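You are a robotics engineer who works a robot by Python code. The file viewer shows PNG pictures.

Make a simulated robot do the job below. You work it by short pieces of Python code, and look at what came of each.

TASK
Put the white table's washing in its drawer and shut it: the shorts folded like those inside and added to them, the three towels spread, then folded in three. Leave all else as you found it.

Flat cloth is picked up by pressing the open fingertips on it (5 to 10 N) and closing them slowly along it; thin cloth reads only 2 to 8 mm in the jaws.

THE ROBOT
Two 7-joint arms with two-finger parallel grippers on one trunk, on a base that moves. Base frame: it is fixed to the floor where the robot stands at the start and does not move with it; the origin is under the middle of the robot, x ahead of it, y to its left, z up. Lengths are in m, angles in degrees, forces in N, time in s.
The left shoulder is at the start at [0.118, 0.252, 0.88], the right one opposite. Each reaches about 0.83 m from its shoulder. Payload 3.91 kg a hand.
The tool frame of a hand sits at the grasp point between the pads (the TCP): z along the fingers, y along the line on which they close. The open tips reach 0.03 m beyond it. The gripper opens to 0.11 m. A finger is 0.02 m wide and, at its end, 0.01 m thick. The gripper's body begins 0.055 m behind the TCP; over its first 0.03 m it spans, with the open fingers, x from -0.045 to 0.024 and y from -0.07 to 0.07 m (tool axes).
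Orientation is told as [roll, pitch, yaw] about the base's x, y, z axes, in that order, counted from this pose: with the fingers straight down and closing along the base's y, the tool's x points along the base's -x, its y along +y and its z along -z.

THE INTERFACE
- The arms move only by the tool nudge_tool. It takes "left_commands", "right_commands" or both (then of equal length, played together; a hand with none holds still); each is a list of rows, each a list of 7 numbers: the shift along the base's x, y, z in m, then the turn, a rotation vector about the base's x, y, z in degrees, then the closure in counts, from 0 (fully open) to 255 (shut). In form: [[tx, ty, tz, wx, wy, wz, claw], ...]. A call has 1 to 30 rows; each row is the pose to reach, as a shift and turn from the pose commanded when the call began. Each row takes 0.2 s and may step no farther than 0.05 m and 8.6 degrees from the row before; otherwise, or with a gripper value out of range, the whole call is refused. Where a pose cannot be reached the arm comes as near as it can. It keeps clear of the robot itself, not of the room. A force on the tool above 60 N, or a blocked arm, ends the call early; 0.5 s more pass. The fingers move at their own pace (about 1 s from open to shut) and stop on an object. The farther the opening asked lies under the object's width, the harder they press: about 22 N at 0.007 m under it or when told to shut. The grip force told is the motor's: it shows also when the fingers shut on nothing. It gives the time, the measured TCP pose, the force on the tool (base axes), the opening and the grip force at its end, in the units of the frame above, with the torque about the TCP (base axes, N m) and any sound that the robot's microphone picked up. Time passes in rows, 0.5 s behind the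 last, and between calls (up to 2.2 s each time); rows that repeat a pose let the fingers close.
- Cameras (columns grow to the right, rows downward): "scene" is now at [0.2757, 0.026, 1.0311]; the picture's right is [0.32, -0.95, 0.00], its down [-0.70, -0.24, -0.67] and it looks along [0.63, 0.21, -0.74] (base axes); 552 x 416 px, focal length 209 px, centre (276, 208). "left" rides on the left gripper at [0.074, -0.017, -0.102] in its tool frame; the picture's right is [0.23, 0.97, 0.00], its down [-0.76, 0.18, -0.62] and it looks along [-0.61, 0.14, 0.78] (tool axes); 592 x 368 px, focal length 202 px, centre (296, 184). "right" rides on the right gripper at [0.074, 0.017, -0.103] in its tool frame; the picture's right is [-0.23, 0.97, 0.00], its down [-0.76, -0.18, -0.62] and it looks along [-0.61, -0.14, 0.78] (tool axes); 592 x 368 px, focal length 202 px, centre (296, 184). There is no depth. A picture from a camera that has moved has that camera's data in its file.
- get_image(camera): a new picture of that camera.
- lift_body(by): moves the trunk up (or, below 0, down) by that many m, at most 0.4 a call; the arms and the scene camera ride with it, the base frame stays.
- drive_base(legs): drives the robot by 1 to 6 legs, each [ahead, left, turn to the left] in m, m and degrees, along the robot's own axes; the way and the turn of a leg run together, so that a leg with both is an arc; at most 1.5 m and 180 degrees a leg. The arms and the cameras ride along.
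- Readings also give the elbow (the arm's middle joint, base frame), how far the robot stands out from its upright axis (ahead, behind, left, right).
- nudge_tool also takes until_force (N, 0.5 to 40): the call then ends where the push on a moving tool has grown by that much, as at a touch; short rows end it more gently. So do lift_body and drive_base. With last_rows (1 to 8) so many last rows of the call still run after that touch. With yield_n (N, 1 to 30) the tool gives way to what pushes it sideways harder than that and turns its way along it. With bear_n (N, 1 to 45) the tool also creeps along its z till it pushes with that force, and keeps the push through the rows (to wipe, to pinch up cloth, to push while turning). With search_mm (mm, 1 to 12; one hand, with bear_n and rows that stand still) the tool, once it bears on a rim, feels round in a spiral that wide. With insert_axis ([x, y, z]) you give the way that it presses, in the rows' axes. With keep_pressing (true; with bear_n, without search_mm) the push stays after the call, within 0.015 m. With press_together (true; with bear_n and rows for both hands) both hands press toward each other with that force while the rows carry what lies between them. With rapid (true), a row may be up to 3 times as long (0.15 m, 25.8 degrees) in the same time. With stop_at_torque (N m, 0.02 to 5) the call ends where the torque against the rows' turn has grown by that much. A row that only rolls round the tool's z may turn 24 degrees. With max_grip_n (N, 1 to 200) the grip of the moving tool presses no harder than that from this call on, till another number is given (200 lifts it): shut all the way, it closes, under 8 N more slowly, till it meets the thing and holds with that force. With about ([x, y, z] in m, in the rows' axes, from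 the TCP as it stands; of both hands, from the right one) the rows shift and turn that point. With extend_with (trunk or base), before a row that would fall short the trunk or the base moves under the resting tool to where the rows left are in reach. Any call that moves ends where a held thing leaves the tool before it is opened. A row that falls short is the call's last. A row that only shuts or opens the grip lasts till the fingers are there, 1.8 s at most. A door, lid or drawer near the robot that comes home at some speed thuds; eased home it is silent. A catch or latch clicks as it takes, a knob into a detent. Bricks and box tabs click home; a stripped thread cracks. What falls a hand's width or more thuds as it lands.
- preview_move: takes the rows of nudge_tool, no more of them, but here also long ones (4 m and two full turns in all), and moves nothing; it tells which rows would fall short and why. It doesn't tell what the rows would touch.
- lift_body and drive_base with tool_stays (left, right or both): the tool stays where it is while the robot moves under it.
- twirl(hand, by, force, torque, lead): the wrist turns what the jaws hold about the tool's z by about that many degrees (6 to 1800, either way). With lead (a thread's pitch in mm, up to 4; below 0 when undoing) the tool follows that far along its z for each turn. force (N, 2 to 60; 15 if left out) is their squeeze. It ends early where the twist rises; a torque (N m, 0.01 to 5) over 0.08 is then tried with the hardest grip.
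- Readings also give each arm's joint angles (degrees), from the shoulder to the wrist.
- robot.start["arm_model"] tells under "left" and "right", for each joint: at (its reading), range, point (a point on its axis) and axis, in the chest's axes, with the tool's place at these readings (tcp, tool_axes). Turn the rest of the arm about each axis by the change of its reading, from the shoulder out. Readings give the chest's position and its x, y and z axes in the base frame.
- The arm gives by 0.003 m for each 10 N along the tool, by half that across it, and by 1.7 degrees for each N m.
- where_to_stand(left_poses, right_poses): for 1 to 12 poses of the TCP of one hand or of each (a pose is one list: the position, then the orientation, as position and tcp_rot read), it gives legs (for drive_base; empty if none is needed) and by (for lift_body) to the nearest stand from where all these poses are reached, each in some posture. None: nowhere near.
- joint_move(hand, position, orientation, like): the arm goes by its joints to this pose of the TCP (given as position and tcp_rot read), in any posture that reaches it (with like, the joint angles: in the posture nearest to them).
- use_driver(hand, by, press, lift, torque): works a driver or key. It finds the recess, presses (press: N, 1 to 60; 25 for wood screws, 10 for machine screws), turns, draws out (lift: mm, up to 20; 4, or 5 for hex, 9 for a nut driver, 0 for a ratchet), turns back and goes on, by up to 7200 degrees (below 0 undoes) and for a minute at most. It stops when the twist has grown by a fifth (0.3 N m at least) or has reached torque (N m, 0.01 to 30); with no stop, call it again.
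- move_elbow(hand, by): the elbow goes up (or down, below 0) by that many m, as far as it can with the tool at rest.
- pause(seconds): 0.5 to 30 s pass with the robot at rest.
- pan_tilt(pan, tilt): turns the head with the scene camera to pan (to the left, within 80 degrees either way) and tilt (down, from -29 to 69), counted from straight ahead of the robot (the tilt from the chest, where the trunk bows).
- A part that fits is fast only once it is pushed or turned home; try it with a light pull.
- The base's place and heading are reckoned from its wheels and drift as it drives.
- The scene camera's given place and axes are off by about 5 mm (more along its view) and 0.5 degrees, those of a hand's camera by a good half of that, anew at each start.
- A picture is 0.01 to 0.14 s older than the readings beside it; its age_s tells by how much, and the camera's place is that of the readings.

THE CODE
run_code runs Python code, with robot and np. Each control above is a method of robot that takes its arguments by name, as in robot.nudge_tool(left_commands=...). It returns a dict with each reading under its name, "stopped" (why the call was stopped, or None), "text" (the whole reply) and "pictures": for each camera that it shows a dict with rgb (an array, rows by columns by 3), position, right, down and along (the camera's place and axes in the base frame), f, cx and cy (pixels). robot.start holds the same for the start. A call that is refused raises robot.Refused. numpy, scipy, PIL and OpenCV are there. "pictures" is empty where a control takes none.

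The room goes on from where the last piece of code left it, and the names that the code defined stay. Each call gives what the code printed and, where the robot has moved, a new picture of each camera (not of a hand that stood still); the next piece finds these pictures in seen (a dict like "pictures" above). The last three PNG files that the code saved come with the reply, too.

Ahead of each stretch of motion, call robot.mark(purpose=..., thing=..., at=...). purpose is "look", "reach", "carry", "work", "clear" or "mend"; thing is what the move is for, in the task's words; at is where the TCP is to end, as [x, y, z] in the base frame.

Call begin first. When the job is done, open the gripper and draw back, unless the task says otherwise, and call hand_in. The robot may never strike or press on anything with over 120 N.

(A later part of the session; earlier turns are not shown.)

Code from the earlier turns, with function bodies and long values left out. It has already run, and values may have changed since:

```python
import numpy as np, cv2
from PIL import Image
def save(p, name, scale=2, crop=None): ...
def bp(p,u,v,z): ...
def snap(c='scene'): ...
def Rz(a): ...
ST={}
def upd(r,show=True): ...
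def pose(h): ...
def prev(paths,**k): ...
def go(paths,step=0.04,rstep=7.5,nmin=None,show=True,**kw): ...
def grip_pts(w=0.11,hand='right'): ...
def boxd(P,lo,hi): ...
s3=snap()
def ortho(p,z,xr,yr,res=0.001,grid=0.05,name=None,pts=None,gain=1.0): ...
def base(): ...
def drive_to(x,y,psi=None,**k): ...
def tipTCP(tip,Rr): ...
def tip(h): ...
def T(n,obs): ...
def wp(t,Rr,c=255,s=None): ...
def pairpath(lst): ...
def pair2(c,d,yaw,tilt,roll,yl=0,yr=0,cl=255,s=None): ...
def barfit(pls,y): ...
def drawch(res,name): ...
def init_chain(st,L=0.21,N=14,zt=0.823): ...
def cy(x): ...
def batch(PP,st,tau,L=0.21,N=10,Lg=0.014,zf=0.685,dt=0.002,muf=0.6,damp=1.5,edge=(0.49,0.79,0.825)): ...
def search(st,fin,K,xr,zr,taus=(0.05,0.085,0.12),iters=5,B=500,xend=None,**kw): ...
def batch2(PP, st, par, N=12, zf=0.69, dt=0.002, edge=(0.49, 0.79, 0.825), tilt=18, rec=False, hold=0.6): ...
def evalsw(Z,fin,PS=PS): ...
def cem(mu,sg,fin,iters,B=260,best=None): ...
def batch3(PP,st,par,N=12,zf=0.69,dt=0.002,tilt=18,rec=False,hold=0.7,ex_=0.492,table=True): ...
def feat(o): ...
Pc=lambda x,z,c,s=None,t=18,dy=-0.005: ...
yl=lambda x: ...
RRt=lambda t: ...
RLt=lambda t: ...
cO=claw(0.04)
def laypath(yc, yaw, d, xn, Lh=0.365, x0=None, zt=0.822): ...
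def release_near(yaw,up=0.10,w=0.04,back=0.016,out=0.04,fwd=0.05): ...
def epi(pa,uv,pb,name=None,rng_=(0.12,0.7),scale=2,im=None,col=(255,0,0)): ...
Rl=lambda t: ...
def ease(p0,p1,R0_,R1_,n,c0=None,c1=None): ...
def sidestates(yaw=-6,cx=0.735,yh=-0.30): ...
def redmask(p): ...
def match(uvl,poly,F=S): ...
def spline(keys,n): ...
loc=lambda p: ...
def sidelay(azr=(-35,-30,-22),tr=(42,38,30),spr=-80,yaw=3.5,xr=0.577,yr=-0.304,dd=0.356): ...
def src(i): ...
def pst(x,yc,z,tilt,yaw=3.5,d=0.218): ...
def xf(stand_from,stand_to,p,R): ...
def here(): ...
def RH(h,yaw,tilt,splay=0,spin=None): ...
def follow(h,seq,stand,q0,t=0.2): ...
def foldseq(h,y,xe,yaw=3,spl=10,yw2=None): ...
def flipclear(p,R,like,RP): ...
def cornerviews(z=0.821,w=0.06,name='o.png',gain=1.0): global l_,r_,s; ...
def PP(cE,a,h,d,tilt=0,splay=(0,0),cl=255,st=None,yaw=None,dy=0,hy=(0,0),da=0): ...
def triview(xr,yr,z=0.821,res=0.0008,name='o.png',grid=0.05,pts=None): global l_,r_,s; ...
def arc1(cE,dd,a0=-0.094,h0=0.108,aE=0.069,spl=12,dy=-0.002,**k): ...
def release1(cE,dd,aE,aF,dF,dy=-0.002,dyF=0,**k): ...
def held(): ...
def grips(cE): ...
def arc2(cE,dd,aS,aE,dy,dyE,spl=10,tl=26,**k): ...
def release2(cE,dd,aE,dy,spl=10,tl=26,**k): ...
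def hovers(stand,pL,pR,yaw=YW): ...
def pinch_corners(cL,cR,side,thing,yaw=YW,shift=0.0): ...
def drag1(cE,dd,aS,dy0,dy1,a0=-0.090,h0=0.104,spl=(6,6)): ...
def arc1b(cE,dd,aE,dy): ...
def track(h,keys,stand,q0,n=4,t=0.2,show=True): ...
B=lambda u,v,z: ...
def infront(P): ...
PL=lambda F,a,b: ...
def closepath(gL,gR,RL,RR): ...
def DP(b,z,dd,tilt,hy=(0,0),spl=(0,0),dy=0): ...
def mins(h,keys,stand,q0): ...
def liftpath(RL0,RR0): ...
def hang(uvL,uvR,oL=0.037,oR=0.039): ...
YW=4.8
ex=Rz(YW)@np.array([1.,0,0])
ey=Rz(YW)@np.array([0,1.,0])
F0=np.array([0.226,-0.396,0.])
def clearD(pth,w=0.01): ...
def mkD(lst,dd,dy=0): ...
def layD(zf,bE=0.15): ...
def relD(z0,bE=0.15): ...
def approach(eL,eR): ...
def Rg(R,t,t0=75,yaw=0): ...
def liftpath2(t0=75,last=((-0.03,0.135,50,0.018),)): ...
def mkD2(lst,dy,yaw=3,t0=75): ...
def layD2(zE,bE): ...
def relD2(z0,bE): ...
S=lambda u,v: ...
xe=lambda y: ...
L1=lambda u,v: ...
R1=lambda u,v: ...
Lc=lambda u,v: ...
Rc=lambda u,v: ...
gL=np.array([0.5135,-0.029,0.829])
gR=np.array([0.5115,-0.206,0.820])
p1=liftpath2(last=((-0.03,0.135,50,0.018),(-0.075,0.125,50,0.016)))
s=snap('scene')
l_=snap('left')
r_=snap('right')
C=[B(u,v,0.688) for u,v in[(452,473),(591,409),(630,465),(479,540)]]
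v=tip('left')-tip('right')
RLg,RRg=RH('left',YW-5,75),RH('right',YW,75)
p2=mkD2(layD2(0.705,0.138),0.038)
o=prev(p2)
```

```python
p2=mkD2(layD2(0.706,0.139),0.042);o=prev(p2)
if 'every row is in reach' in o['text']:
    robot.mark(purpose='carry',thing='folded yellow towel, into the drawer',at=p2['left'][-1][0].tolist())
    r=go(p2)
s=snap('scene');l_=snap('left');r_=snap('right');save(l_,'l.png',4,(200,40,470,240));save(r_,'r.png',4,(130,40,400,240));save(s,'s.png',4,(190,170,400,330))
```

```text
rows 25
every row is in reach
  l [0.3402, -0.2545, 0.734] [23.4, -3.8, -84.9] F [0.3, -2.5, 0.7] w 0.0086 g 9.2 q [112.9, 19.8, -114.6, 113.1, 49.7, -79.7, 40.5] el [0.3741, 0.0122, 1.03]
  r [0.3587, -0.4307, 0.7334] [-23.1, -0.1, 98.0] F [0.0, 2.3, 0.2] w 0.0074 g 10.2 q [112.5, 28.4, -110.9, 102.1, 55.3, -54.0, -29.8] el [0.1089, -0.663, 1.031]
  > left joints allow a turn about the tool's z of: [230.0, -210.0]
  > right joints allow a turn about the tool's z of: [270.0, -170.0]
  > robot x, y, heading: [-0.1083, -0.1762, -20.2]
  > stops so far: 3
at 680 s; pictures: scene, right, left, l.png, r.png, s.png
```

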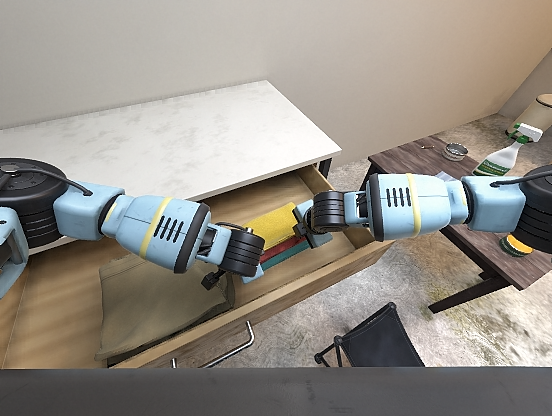

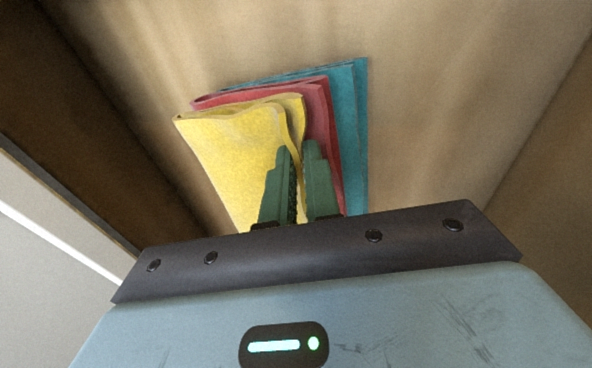

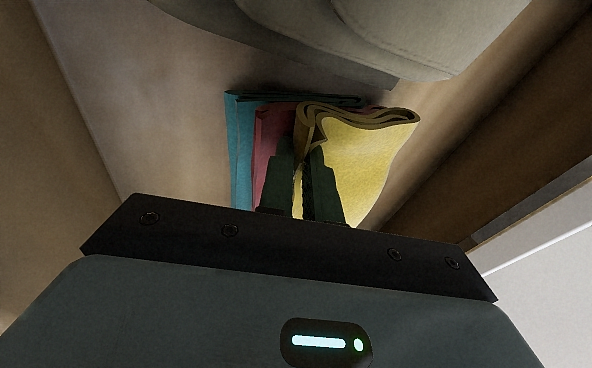

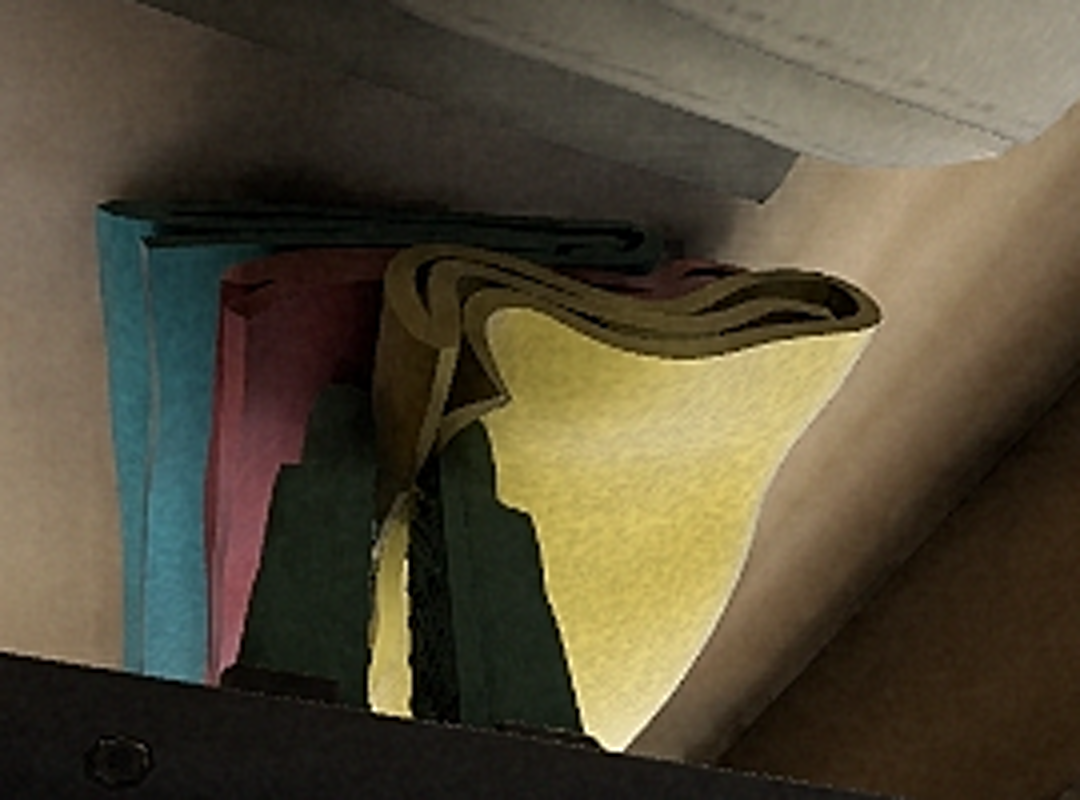

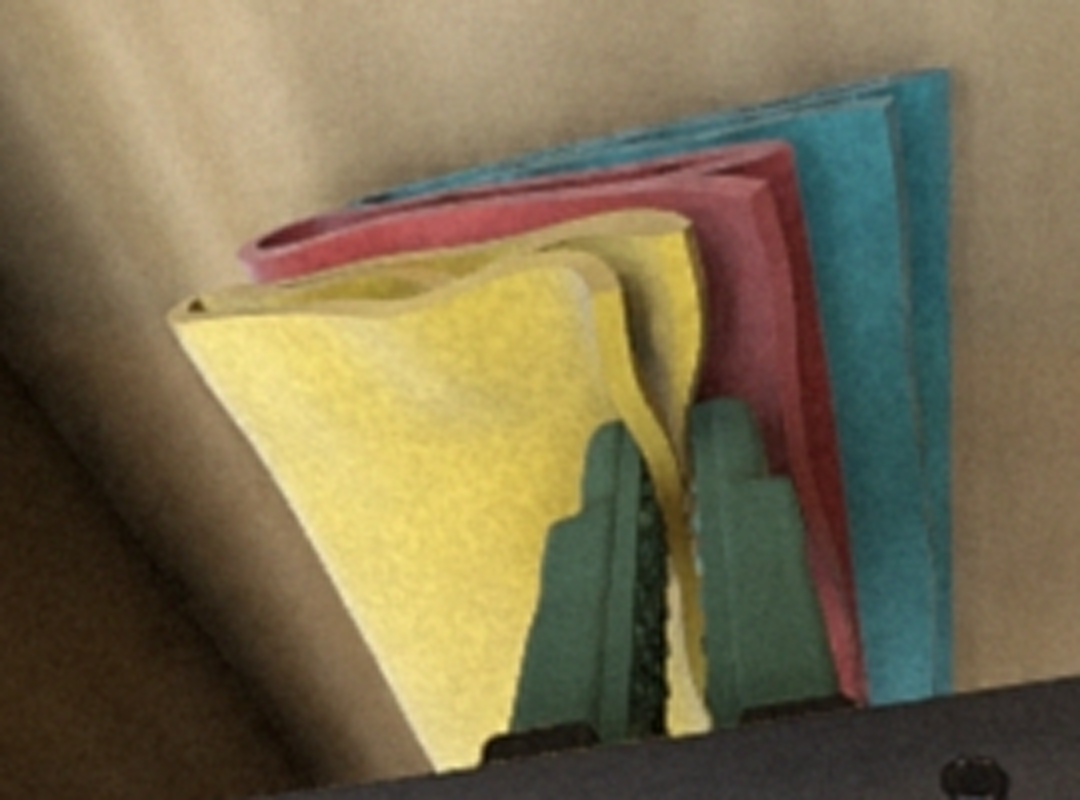

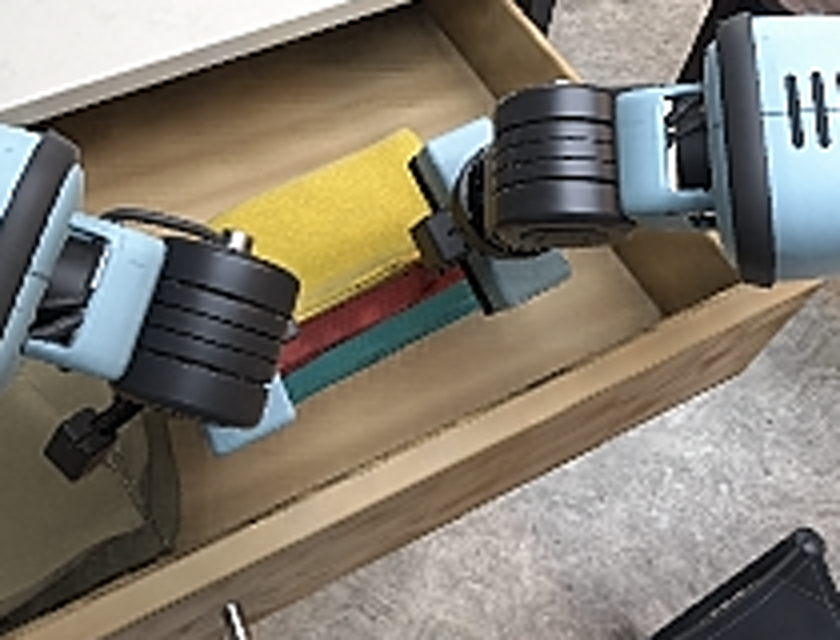

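```python
pth=mkD2(relD2(0.707,0.139)+[(0.135,0.87,14,cO,0.028)],0.042);clearD(pth,0.03);o=prev(pth)
if 'every row is in reach' in o['text']:
    robot.mark(purpose='clear',thing='folded yellow towel',at=pth['left'][-1][0].tolist())
    r=go(pth)
s=snap('scene');l_=snap('left');r_=snap('right')
Image.fromarray(np.hstack([ortho(p,0.70,(0.25,0.58),(-0.56,-0.16),res=0.0008) for p in(l_,s,r_)])).save('o.png');save(l_,'l.png',2);save(r_,'r.png',2)
```

```text
front, table, right wall, shorts
   0.028 0.101 0.046 0.05
   0.03 0.101 0.05 0.05
   0.031 0.104 0.056 0.05
   0.027 0.106 0.063 0.051
   0.039 0.106 0.082 0.059
   0.08 0.113 0.122 0.094
   0.134 0.118 0.154 0.161
rows 15
every row is in reach
  l [0.3398, -0.2532, 0.8985] [13.9, -4.7, -84.9] F [-0.8, 0.5, -0.2] w 0.0402 g 0.1 q [129.1, 27.2, -99.5, 119.6, 79.1, -83.9, 29.1] el [0.3769, 0.052, 1.1259]
  r [0.3582, -0.433, 0.8993] [-14.0, 0.1, 97.9] F [0.0, -0.4, -0.4] w 0.0402 g 0.1 q [130.4, 29.1, -102.5, 104.3, 85.8, -70.9, -41.7] el [0.109, -0.666, 1.1309]
  > left joints allow a turn about the tool's z of: [200.0, -150.0]
  > right joints allow a turn about the tool's z of: [210.0, -130.0]
  > robot x, y, heading: [-0.1083, -0.1761, -20.2]
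  > stops so far: 3
at 684 s; pictures: scene, right, left, o.png, l.png, r.png
```

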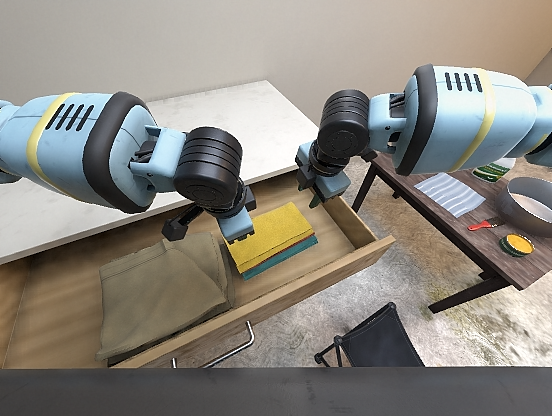

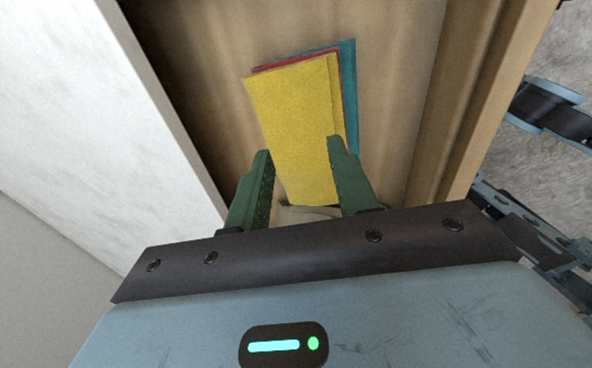

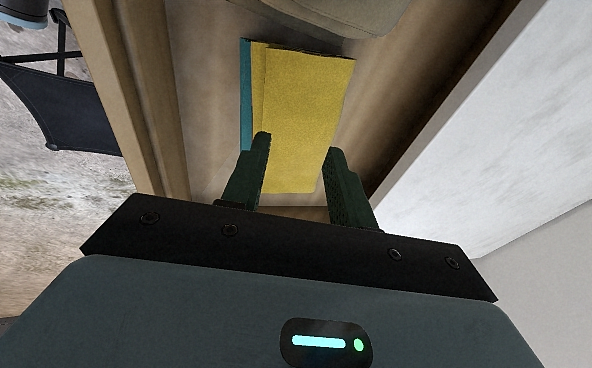

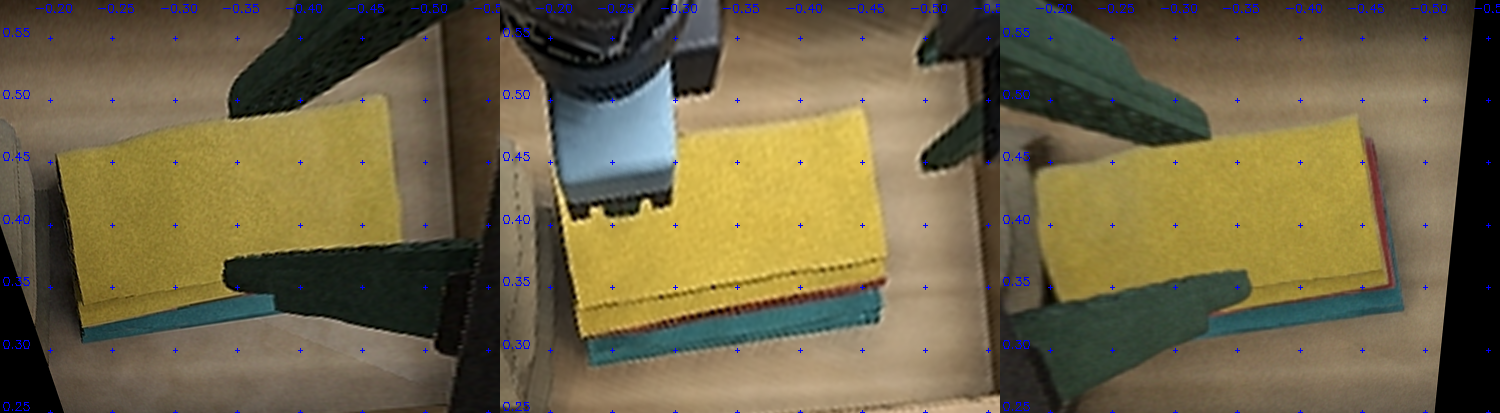

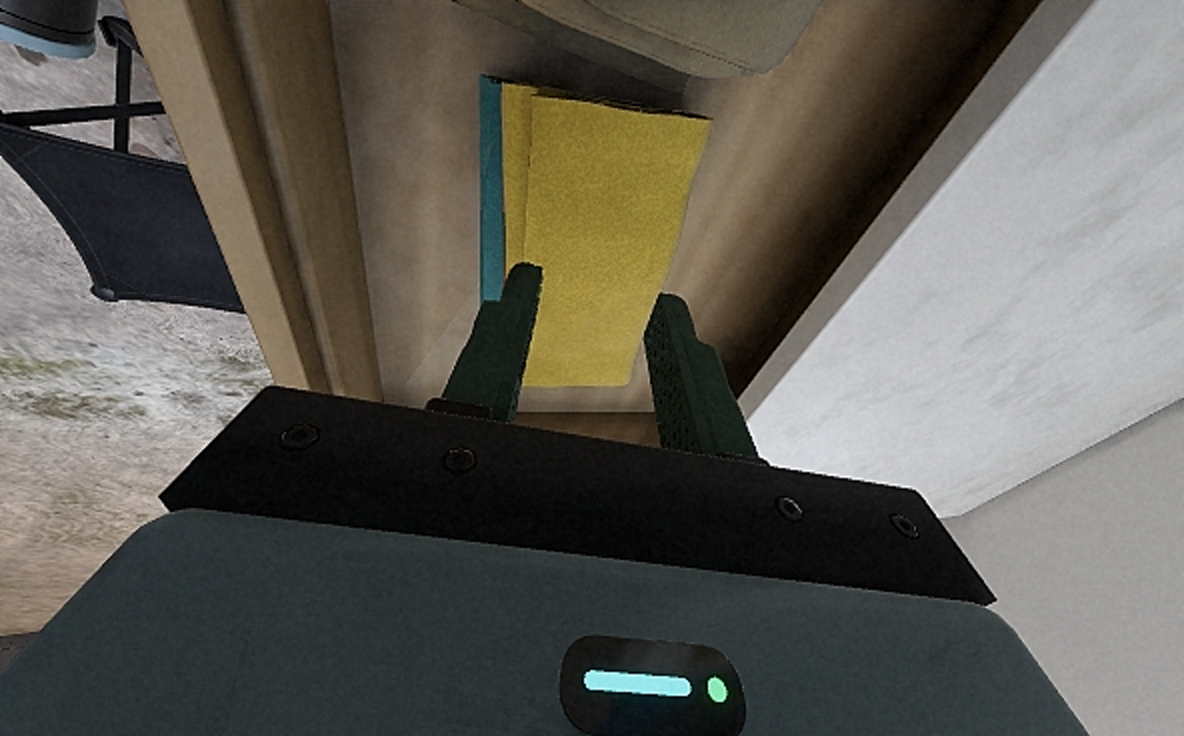

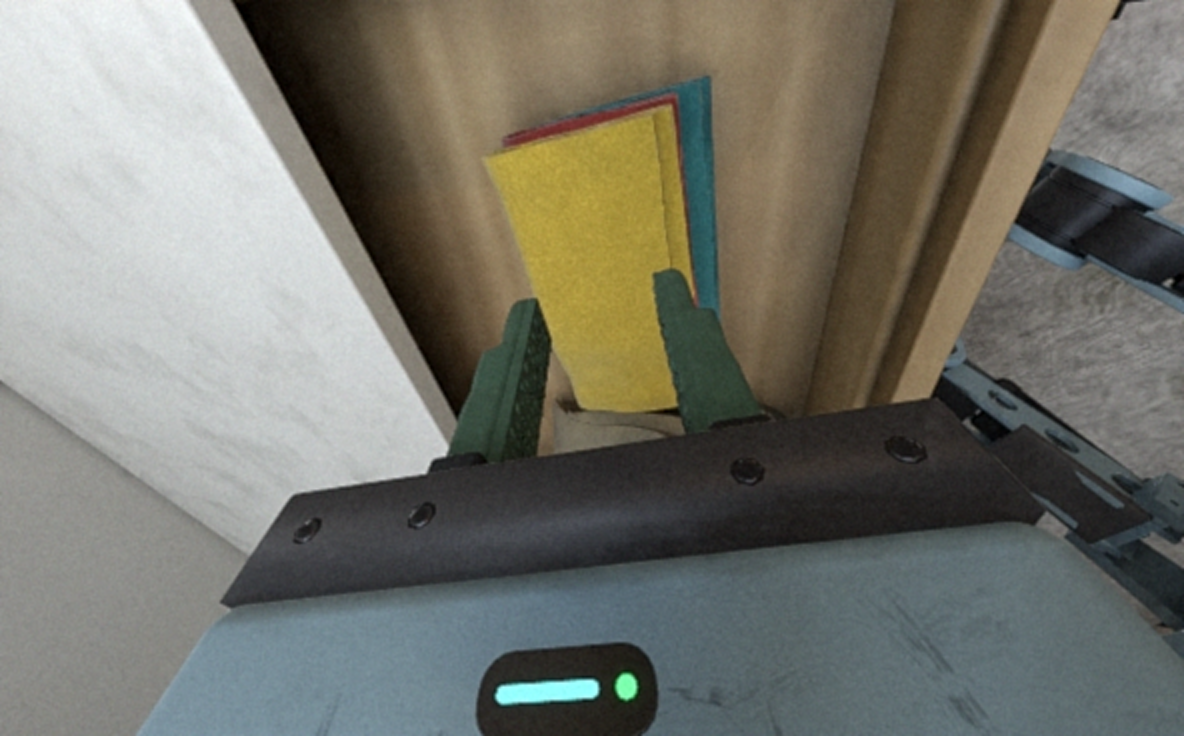

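```python
robot.mark(purpose='reach',thing='drawer front, to shut it',at=[0.17,-0.17,0.79])
r=drive_to(-0.19,-0.05,4.8)
s=snap('scene');l_=snap('left');r_=snap('right');save(s,'s.png',2);save(l_,'l.png',2);save(r_,'r.png',2)
```

```text
l [0.248, 0.0761, 0.8981] [13.9, -4.7, -59.4] F [-1.2, 0.1, 0.2] w 0.0402 g 0.0 q [129.0, 27.2, -99.6, 119.5, 79.0, -83.8, 29.0] el [0.1498, 0.3669, 1.1261]
  r [0.3419, -0.0787, 0.8993] [-14.1, 0.1, 123.5] F [0.0, -0.4, -0.5] w 0.0402 g 0.0 q [130.4, 29.1, -102.5, 104.3, 85.7, -70.9, -41.6] el [0.2169, -0.3969, 1.1311]
  > robot x, y, heading: [-0.195, -0.0476, 5.3]
  > stops so far: 3
at 686 s; pictures: scene, right, left, s.png, l.png, r.png
```

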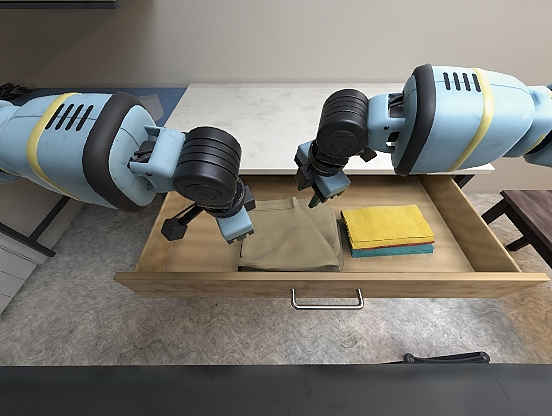

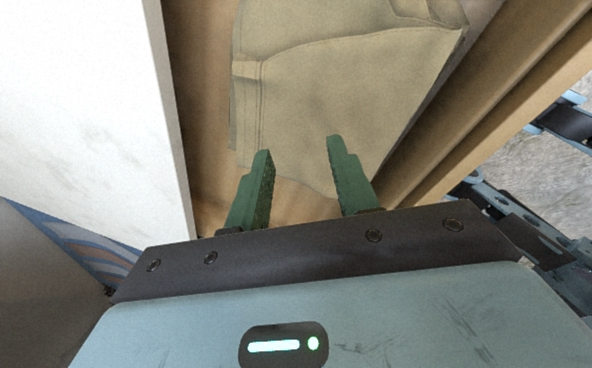

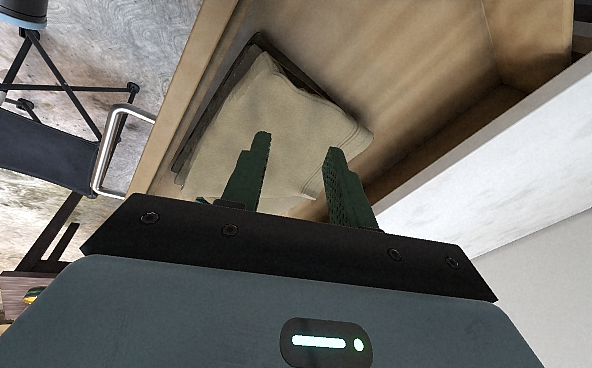

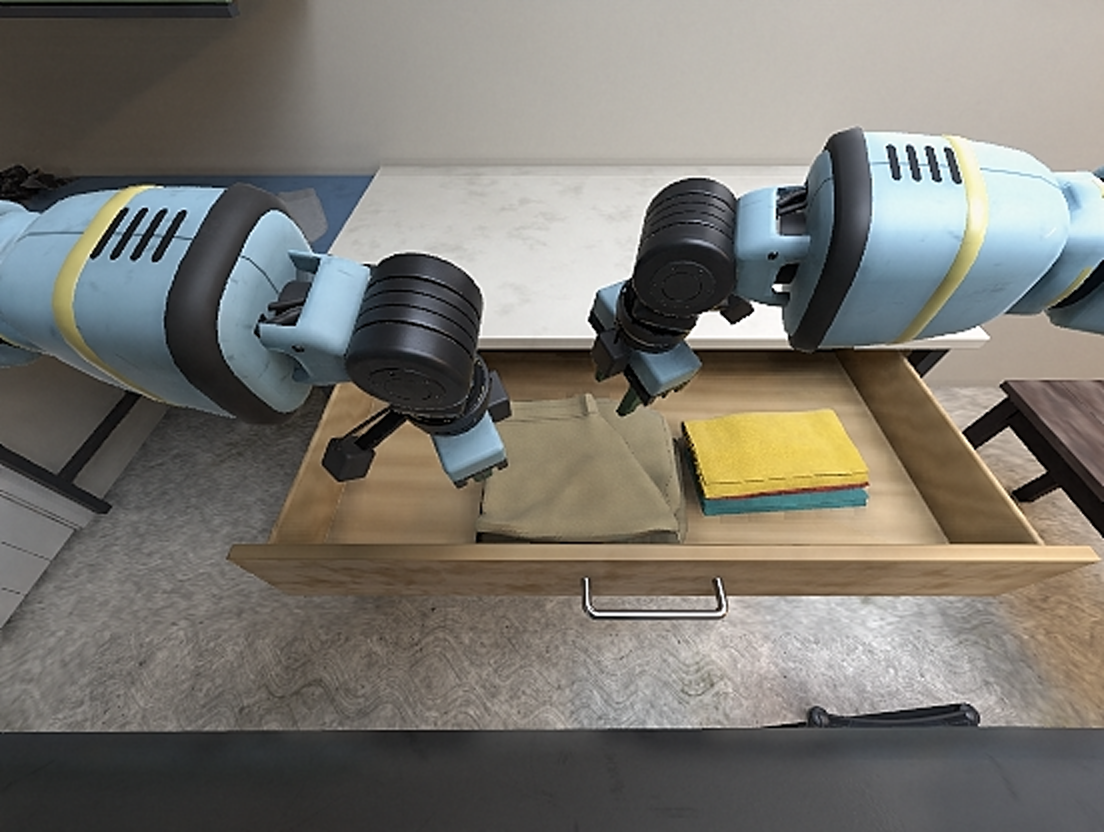

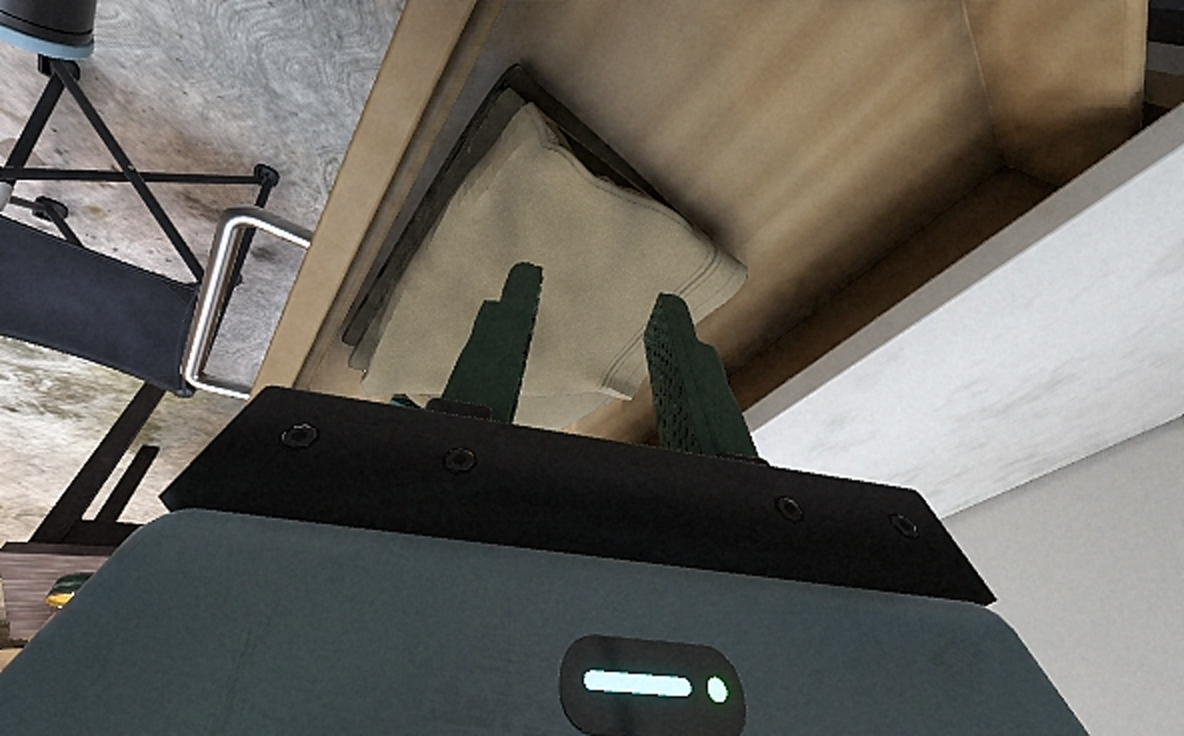

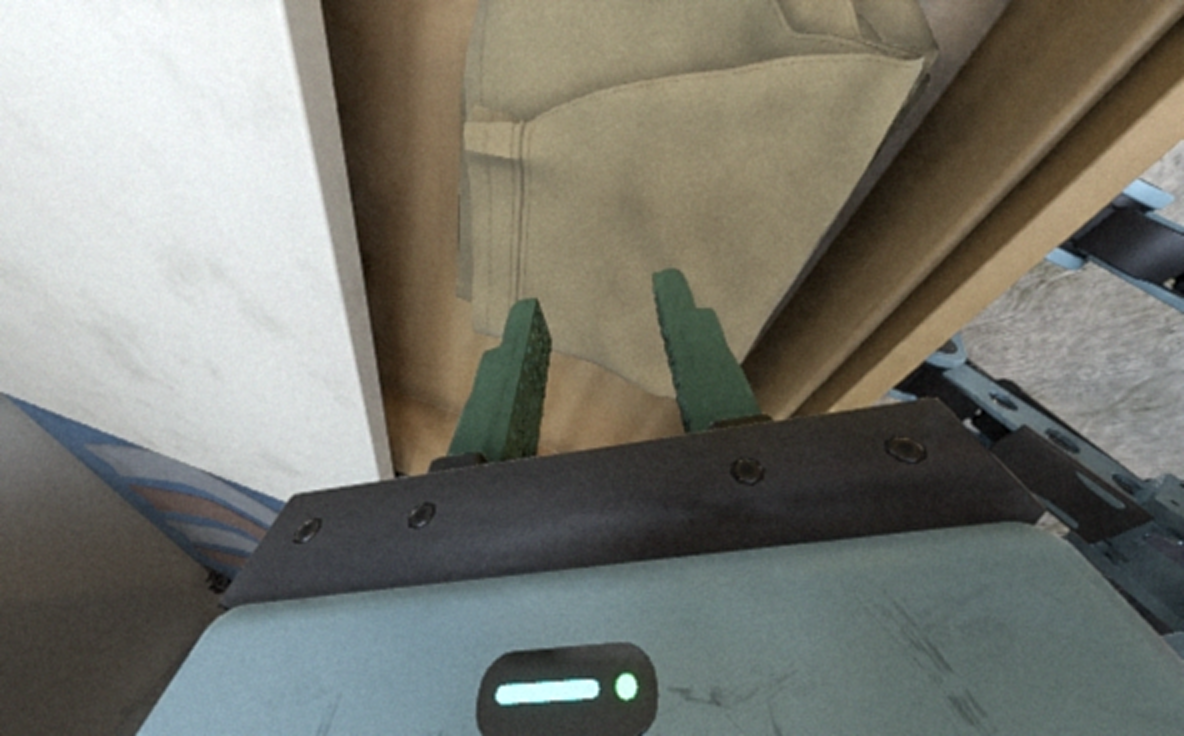

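```python
f1,f2=B(235,559,0.785),B(1095,561,0.785);t1,t2=B(490,338,0.819),B(985,339,0.819);print(f1,f2,t1,t2)
YW=float(np.degrees(np.arctan2(f2[0]-f1[0],f1[1]-f2[1])));print(YW);YW=5.0;ex=Rz(YW)@np.array([1.,0,0]);ey=Rz(YW)@np.array([0,1.,0])
yf=-0.165;f0=f1+(f2-f1)*(yf-f1[1])/(f2[1]-f1[1]);f0[2]=0;te=float((t1+(t2-t1)*(-0.135-t1[1])/(t2[1]-t1[1])-f0)@ex);print(f0,te)
Q=lambda b,z:f0+ex*b+[0,0,z]
RRt=lambda t:RH('right',YW,t)
pr=[wp(Q(0.05,0.85),RRt(4),225,0.035),wp(Q(-0.028,0.825),RRt(-6),255,0.03),wp(Q(-0.036,0.775),RRt(-8),255,0.022),wp(Q(-0.012,0.767),RRt(-6),255,0.012),wp(Q(0.01,0.766),RRt(-3),255,0.012),
    wp(Q(0.12,0.764),RRt(14),255,0.026),wp(Q(0.25,0.762),RRt(37),255,0.026),wp(Q(te-0.045,0.762),RRt(44),255,0.016)]
pl=[wp([0.245,0.15,0.90],RH('left',18,12),cO,0.035),wp([0.235,0.20,0.925],RH('left',8,10),cO,0.035)]+[wp([0.23,0.21,0.93],RH('left',5,10),cO,0.035)]*6
pth={'left':pl,'right':pr};o=prev(pth)
track('right',[(tip('right'),pose('right')[1])]+[(w[0]+0.03*w[1][:,2],w[1]) for w in pr],here(),ST['right_joint angles'],n=2)
```

```text
[0.14  0.338 0.785] [ 0.228 -0.607  0.785] [0.487 0.114 0.819] [ 0.556 -0.634  0.819]
5.320137275022573
[ 0.18684021 -0.165       0.        ] 0.3245141084277463
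rows 27
every row is in reach
    [ 0.237 -0.161  0.85 ] [ 132   41 -105  126   88  -79   -5] e0.0000 m18 el [ 0.19 -0.46  1.13]
    [ 0.159 -0.167  0.825] [ 128   42 -106  133   92  -78    0] e0.0000 m11 el [ 0.19 -0.47  1.11]
    [ 0.151 -0.168  0.775] [ 122   41 -109  131   86  -75    0] e0.0000 m13 el [ 0.19 -0.46  1.08]
    [ 0.175 -0.166  0.767] [ 121   41 -109  128   84  -75   -2] e0.0000 m16 el [ 0.19 -0.46  1.07]
    [ 0.197 -0.164  0.766] [ 121   40 -109  126   81  -75   -3] e0.0000 m18 el [ 0.19 -0.46  1.07]
    [ 0.306 -0.155  0.764] [ 121   38 -109  116   66  -71   -6] e0.0000 m28 el [ 0.2  -0.45  1.07]
    [ 0.436 -0.143  0.762] [ 116   34 -109  102   41  -63   -2] e0.0000 m38 el [ 0.21 -0.43  1.05]
    [ 0.465 -0.141  0.762] [ 114   33 -108   99   32  -61    1] e0.0000 m39 el [ 0.21 -0.42  1.04]
at 686 s; pictures: scene
```

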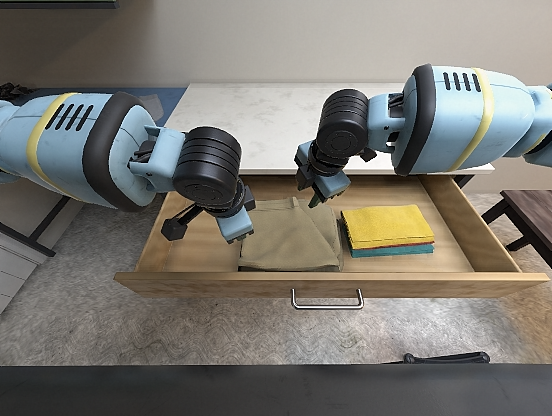

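```python
pr=pr[:6]+[wp(Q(0.25,0.757),RRt(45),255,0.026),wp(Q(0.295,0.754),RRt(54),255,0.016)]
pth={'left':pl,'right':pr};o=prev(pth)
if 'every row is in reach' in o['text']:
    robot.mark(purpose='work',thing='drawer, shut it',at=tipTCP(Q(0.335,0.754),RRt(54)).tolist())
    r=go(pth)
    print((tip('right')-f0)@ex)
s=snap('scene');r_=snap('right');save(r_,'r.png',3,(120,0,480,230))
```

```text
rows 28
every row is in reach
  l [0.2251, 0.2092, 0.9592] [10.1, -0.1, -84.7] F [-1.1, -0.1, 0.2] w 0.0402 g 0.2 q [136.4, 53.0, -96.5, 126.5, 91.6, -86.3, -16.8] el [0.0489, 0.4799, 1.1441]
  r [0.4529, -0.1427, 0.7731] [-53.9, 0.2, 94.9] F [-8.6, -5.0, 4.5] w 0.0 g 17.6 q [112.0, 31.6, -114.1, 98.1, 15.7, -60.6, 13.1] el [0.209, -0.4121, 1.0292]
  > left joints allow a turn about the tool's z of: [150.0, -190.0]
  > right joints allow a turn about the tool's z of: [260.0, -210.0]
  > robot x, y, heading: [-0.1952, -0.0474, 5.3]
  > stops so far: 3
0.291230475513076
at 692 s; pictures: scene, right, left, r.png
```

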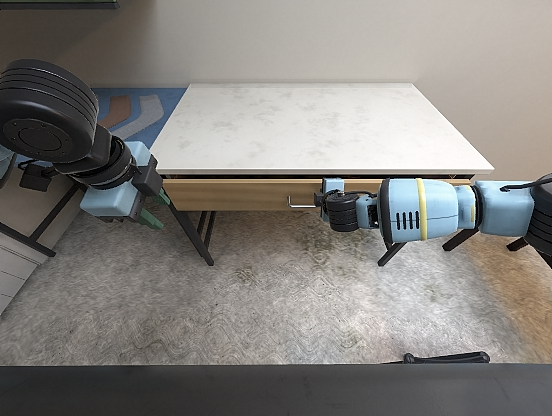

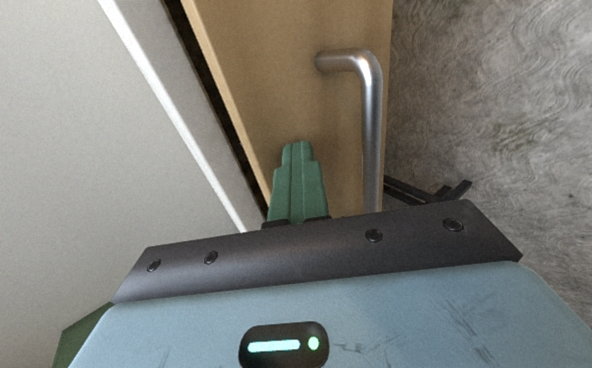

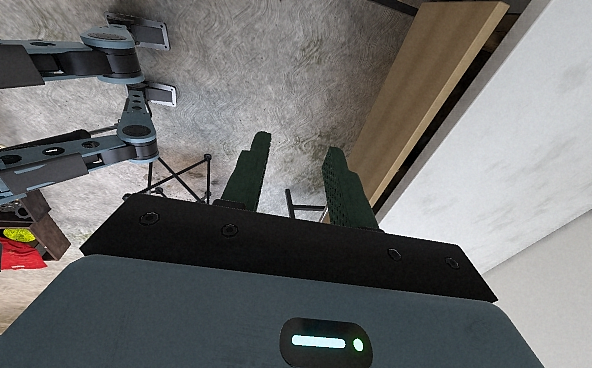

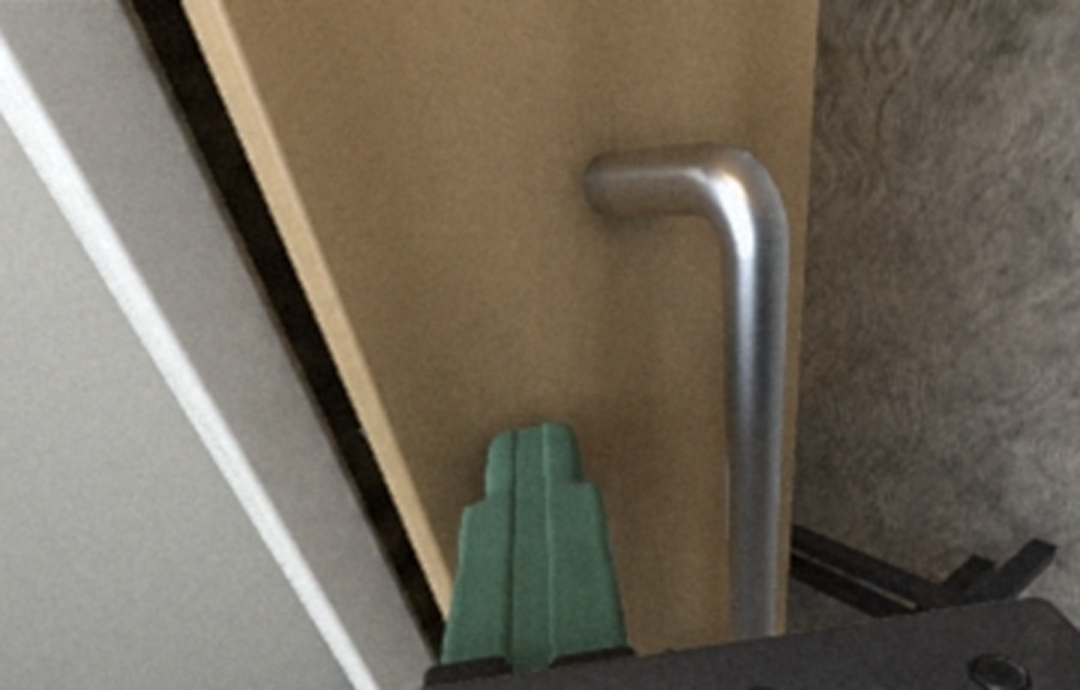

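```python
ds=np.cumsum([0.004]*7+[0.002]*18)
r=upd(robot.nudge_tool(right_commands=[[*map(float,ex*d_+[0,-0.02*d_,0]),0,0,0,255] for d_ in ds],until_force=10))
print((tip('right')-f0)@ex);print(r['text'][-400:])
s=snap('scene');r_=snap('right');save(r_,'r.png',3,(120,0,480,230))
```

```text
STOPPED: stopped in row 17 (right hand): the force on the tool changed by as much as was asked; the commanded pose now lies on the row's line, as far along as the tool got
  l [0.2254, 0.2094, 0.959] [10.0, -0.1, -84.7] F [-0.9, 0.0, -0.1] w 0.0402 g 0.1 q [136.4, 53.0, -96.4, 126.6, 91.7, -86.3, -16.8] el [0.049, 0.48, 1.143]
  r [0.4927, -0.1389, 0.7726] [-53.9, 0.2, 95.1] F [-4.9, -1.5, 1.9] w 0.0 g 17.2 q [112.4, 28.4, -113.6, 88.6, 18.8, -54.2, 10.0] el [0.2161, -0.3939, 1.0298]
  > right joints allow a turn about the tool's z of: [260.0, -210.0]
  > robot x, y, heading: [-0.1951, -0.0474, 5.3]
  > stops so far: 3
  > stopped in row 17 (right hand): the force on the tool changed by as much as was asked; the commanded pose now lies on the row's line, as far along as the tool got
0.33121043169439085
: [-0.1951, -0.0474, 5.3]
stands out: [0.71, 0.31, 0.57, 0.46]
chest position: [-0.1377, -0.04, 1.0963]
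chest axes: [[0.8561, 0.0814, -0.5104], [-0.0947, 0.9955, 0.0], [0.5081, 0.0483, 0.8599]]
head pan, tilt: [0.0, 52.1]
stops so far: 3
stopped in row 17 (right hand): the force on the tool changed by as much as was asked; the commanded pose now lies on the row's line, as far along as the tool got
at 696 s; pictures: scene, right, r.png
```

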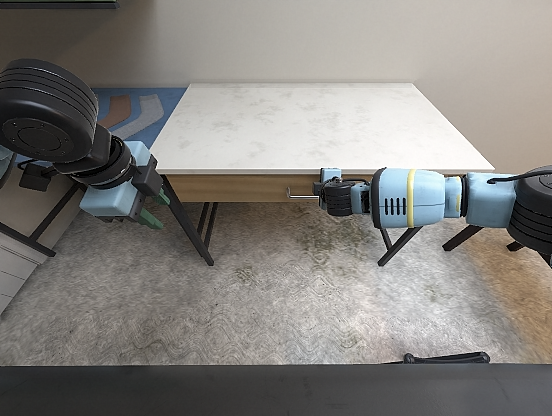

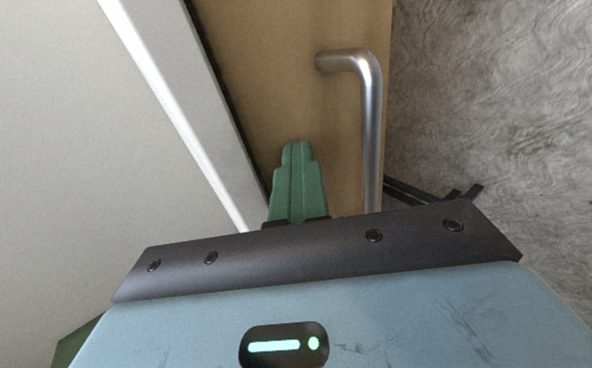

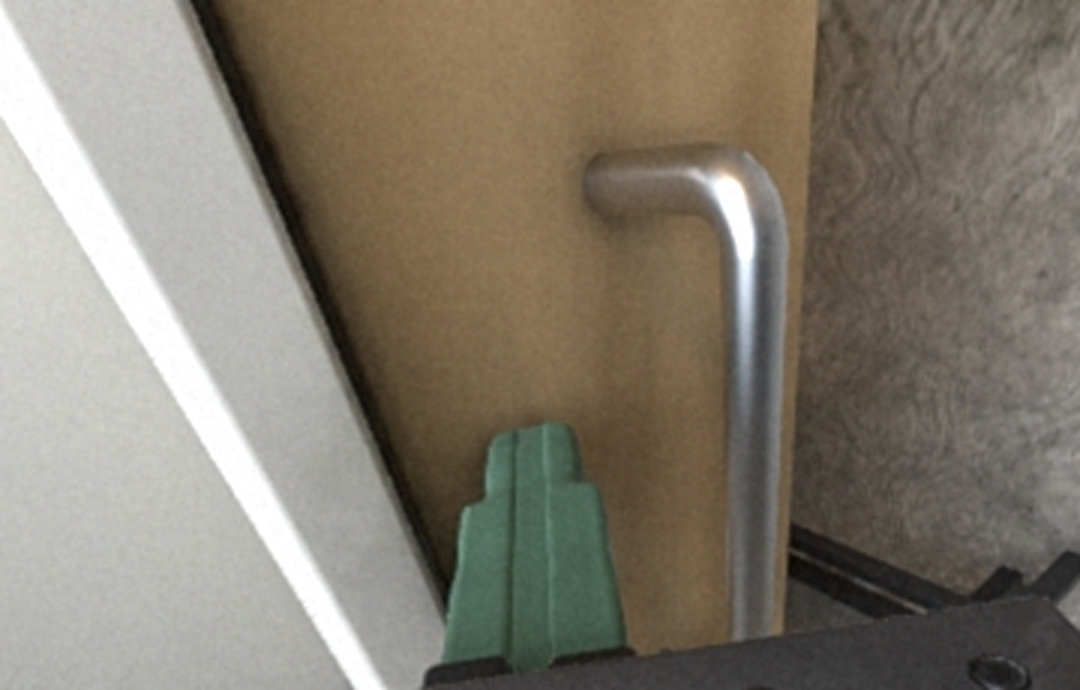

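```python
print(s3['position'],s['position'])
save(s3,'a.png',8,(270,140,400,230));save(s,'b.png',8,(230,150,360,240))
```

```text
[ 0.0132 -0.0122  1.2158] [ 0.0145 -0.0257  1.246 ]
at 696 s; pictures: a.png, b.png
```

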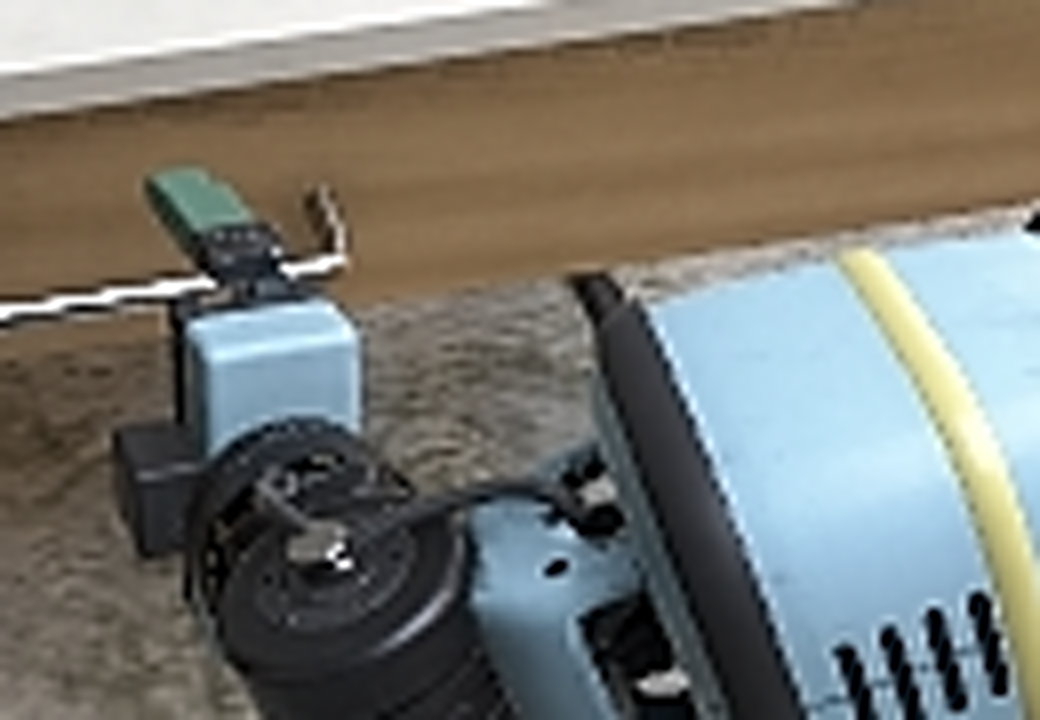

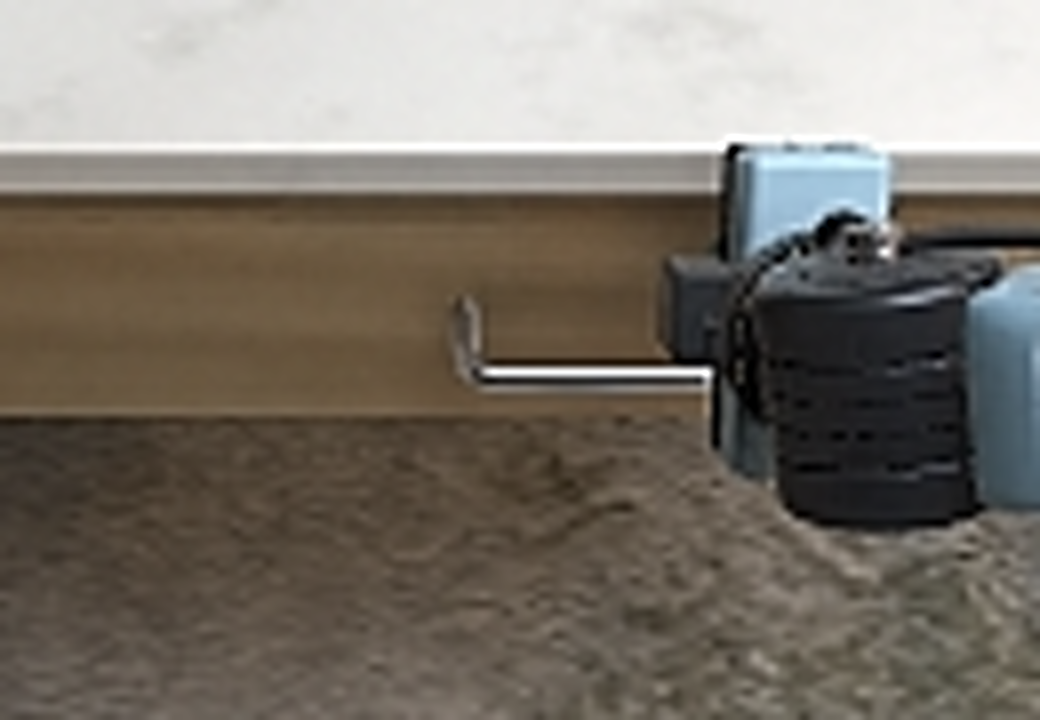

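```python
def recess(p,F,e1,e2,q,zq):
    a,b=bp(p,*F(*e1),0.819),bp(p,*F(*e2),0.819);d=(b-a)/np.linalg.norm(b-a);n=np.array([-d[1],d[0],0]);n*=np.sign(n[0]);return round(float((bp(p,*F(*q),zq)-a)@n),4)
Fa=lambda u,v:(270+u/8,140+v/8);Fb=lambda u,v:(230+u/8,150+v/8)
print('start',recess(s3,Fa,(10,74),(540,5),(450,289),0.65),recess(s3,Fa,(10,74),(540,5),(100,303),0.715))
print('now  ',recess(s,Fb,(10,151),(680,151),(300,419),0.65),recess(s,Fb,(10,151),(680,151),(600,376),0.715))
```

```text
start 0.0152 -0.0213
now   0.0073 -0.0228
at 696 s; pictures: none, as the robot has not moved
```

```python
def edgefit(p,us,vguess,ch,sign):
    g=cv2.GaussianBlur(p['rgb'].astype(float),(3,1),0);f=ch(g);out=[]
    for u in us:
        v0=int(round(vguess(u)));d=sign*(f[v0-3:v0+4,u]-f[v0-4:v0+3,u]);k=int(np.argmax(d[1:-1]))+1;w=np.clip(d[k-1:k+2],0,None)
        out.append((u+0.5,v0-3+k+(w[2]-w[0])/w.sum()))
    out=np.array(out);c=np.polyfit(out[:,0],out[:,1],1);return lambda u:np.polyval(c,u)
lum=lambda g:g.mean(2);wood=lambda g:(g[...,0]-g[...,2])/(g.sum(2)+1)
for nm,p,ut,gt,ub,gb in[('start',s3,range(235,335),lambda u:149.3-(u-271)*0.13,range(318,338),lambda u:176.1-(u-326)*0.13),('start-l',s3,range(235,335),lambda u:149.3-(u-271)*0.13,range(200,280),lambda u:183.3-(u-271)*0.13),('now',s,range(200,315),lambda u:168.9,range(225,315),lambda u:202.4)]:
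    ft=edgefit(p,ut,gt,lum,-1);fb=edgefit(p,ub,gb,wood,-1);um=np.mean(list(ub))
    I=lambda u,v:(u,v)
    print(nm,[recess(p,I,(ut[0],ft(ut[0])),(ut[-1],ft(ut[-1])),(um,fb(um)),z) for z in(0.64,0.65)],fb(um))
G=grip_pts(0.0,'right');p_,R_=pose('right');P=p_+G@R_.T;b=(P-f0)@ex
print('fingers to table top',boxd(np.stack([b,P[:,1],P[:,2]],1),np.array([te,-1,0.793]),np.array([1,1,0.82])))
ln=np.array([p_+R_@[0,-0.016 if z<0.01 else -0.01,z] for z in np.linspace(-0.055,0.03,40)]+[p_+R_@[0,0.016 if z<0.01 else 0.01,z] for z in np.linspace(-0.055,0.03,40)])
print(boxd(np.stack([(ln-f0)@ex,ln[:,1],ln[:,2]],1),np.array([te,-1,0.793]),np.array([1,1,0.82])))
```

```text
start [0.0207, 0.012] 176.4464847226665
start-l [0.0261, 0.0174] 188.64335732785383
now [0.0136, 0.0054] 203.06775646751703
fingers to table top 0.01099576300345276
0.010830668634204576
at 696 s; pictures: none, as the robot has not moved
```

```python
b_,ps_=base();M=Rz(3.3-ps_)
sp={k:s[k] for k in('f','cx','cy')};sp['position']=np.array([-0.2509,0.1227,0])+M@(np.array(s['position'])-b_)
for k in('right','down','along'): sp[k]=M@np.array(s[k])
Fc=lambda u,v:(200+u/5,100+v/5)
print('before opening',[recess(sp,Fc,(75,303),(600,297),(560,462),z) for z in(0.64,0.65)],'handle bend',recess(sp,Fc,(75,303),(600,297),(662,428),0.715),'post',recess(sp,Fc,(75,303),(600,297),(642,390),0.715))
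print('now',[recess(s,Fb,(10,151),(680,151),(300,419),z) for z in(0.64,0.65)],'handle bend',recess(s,Fb,(10,151),(680,151),(480,374),0.715),'post',recess(s,Fb,(10,151),(680,151),(463,305),0.715))
print('start post',recess(s3,Fa,(10,74),(540,5),(320,195),0.715))
save(s,'b.png',5,(130,130,370,250))
```

```text
before opening [0.0215, 0.0124] handle bend -0.0154 post 0.023
now [0.0156, 0.0073] handle bend -0.0217 post 0.0181
start post 0.0219
at 696 s; pictures: b.png
```

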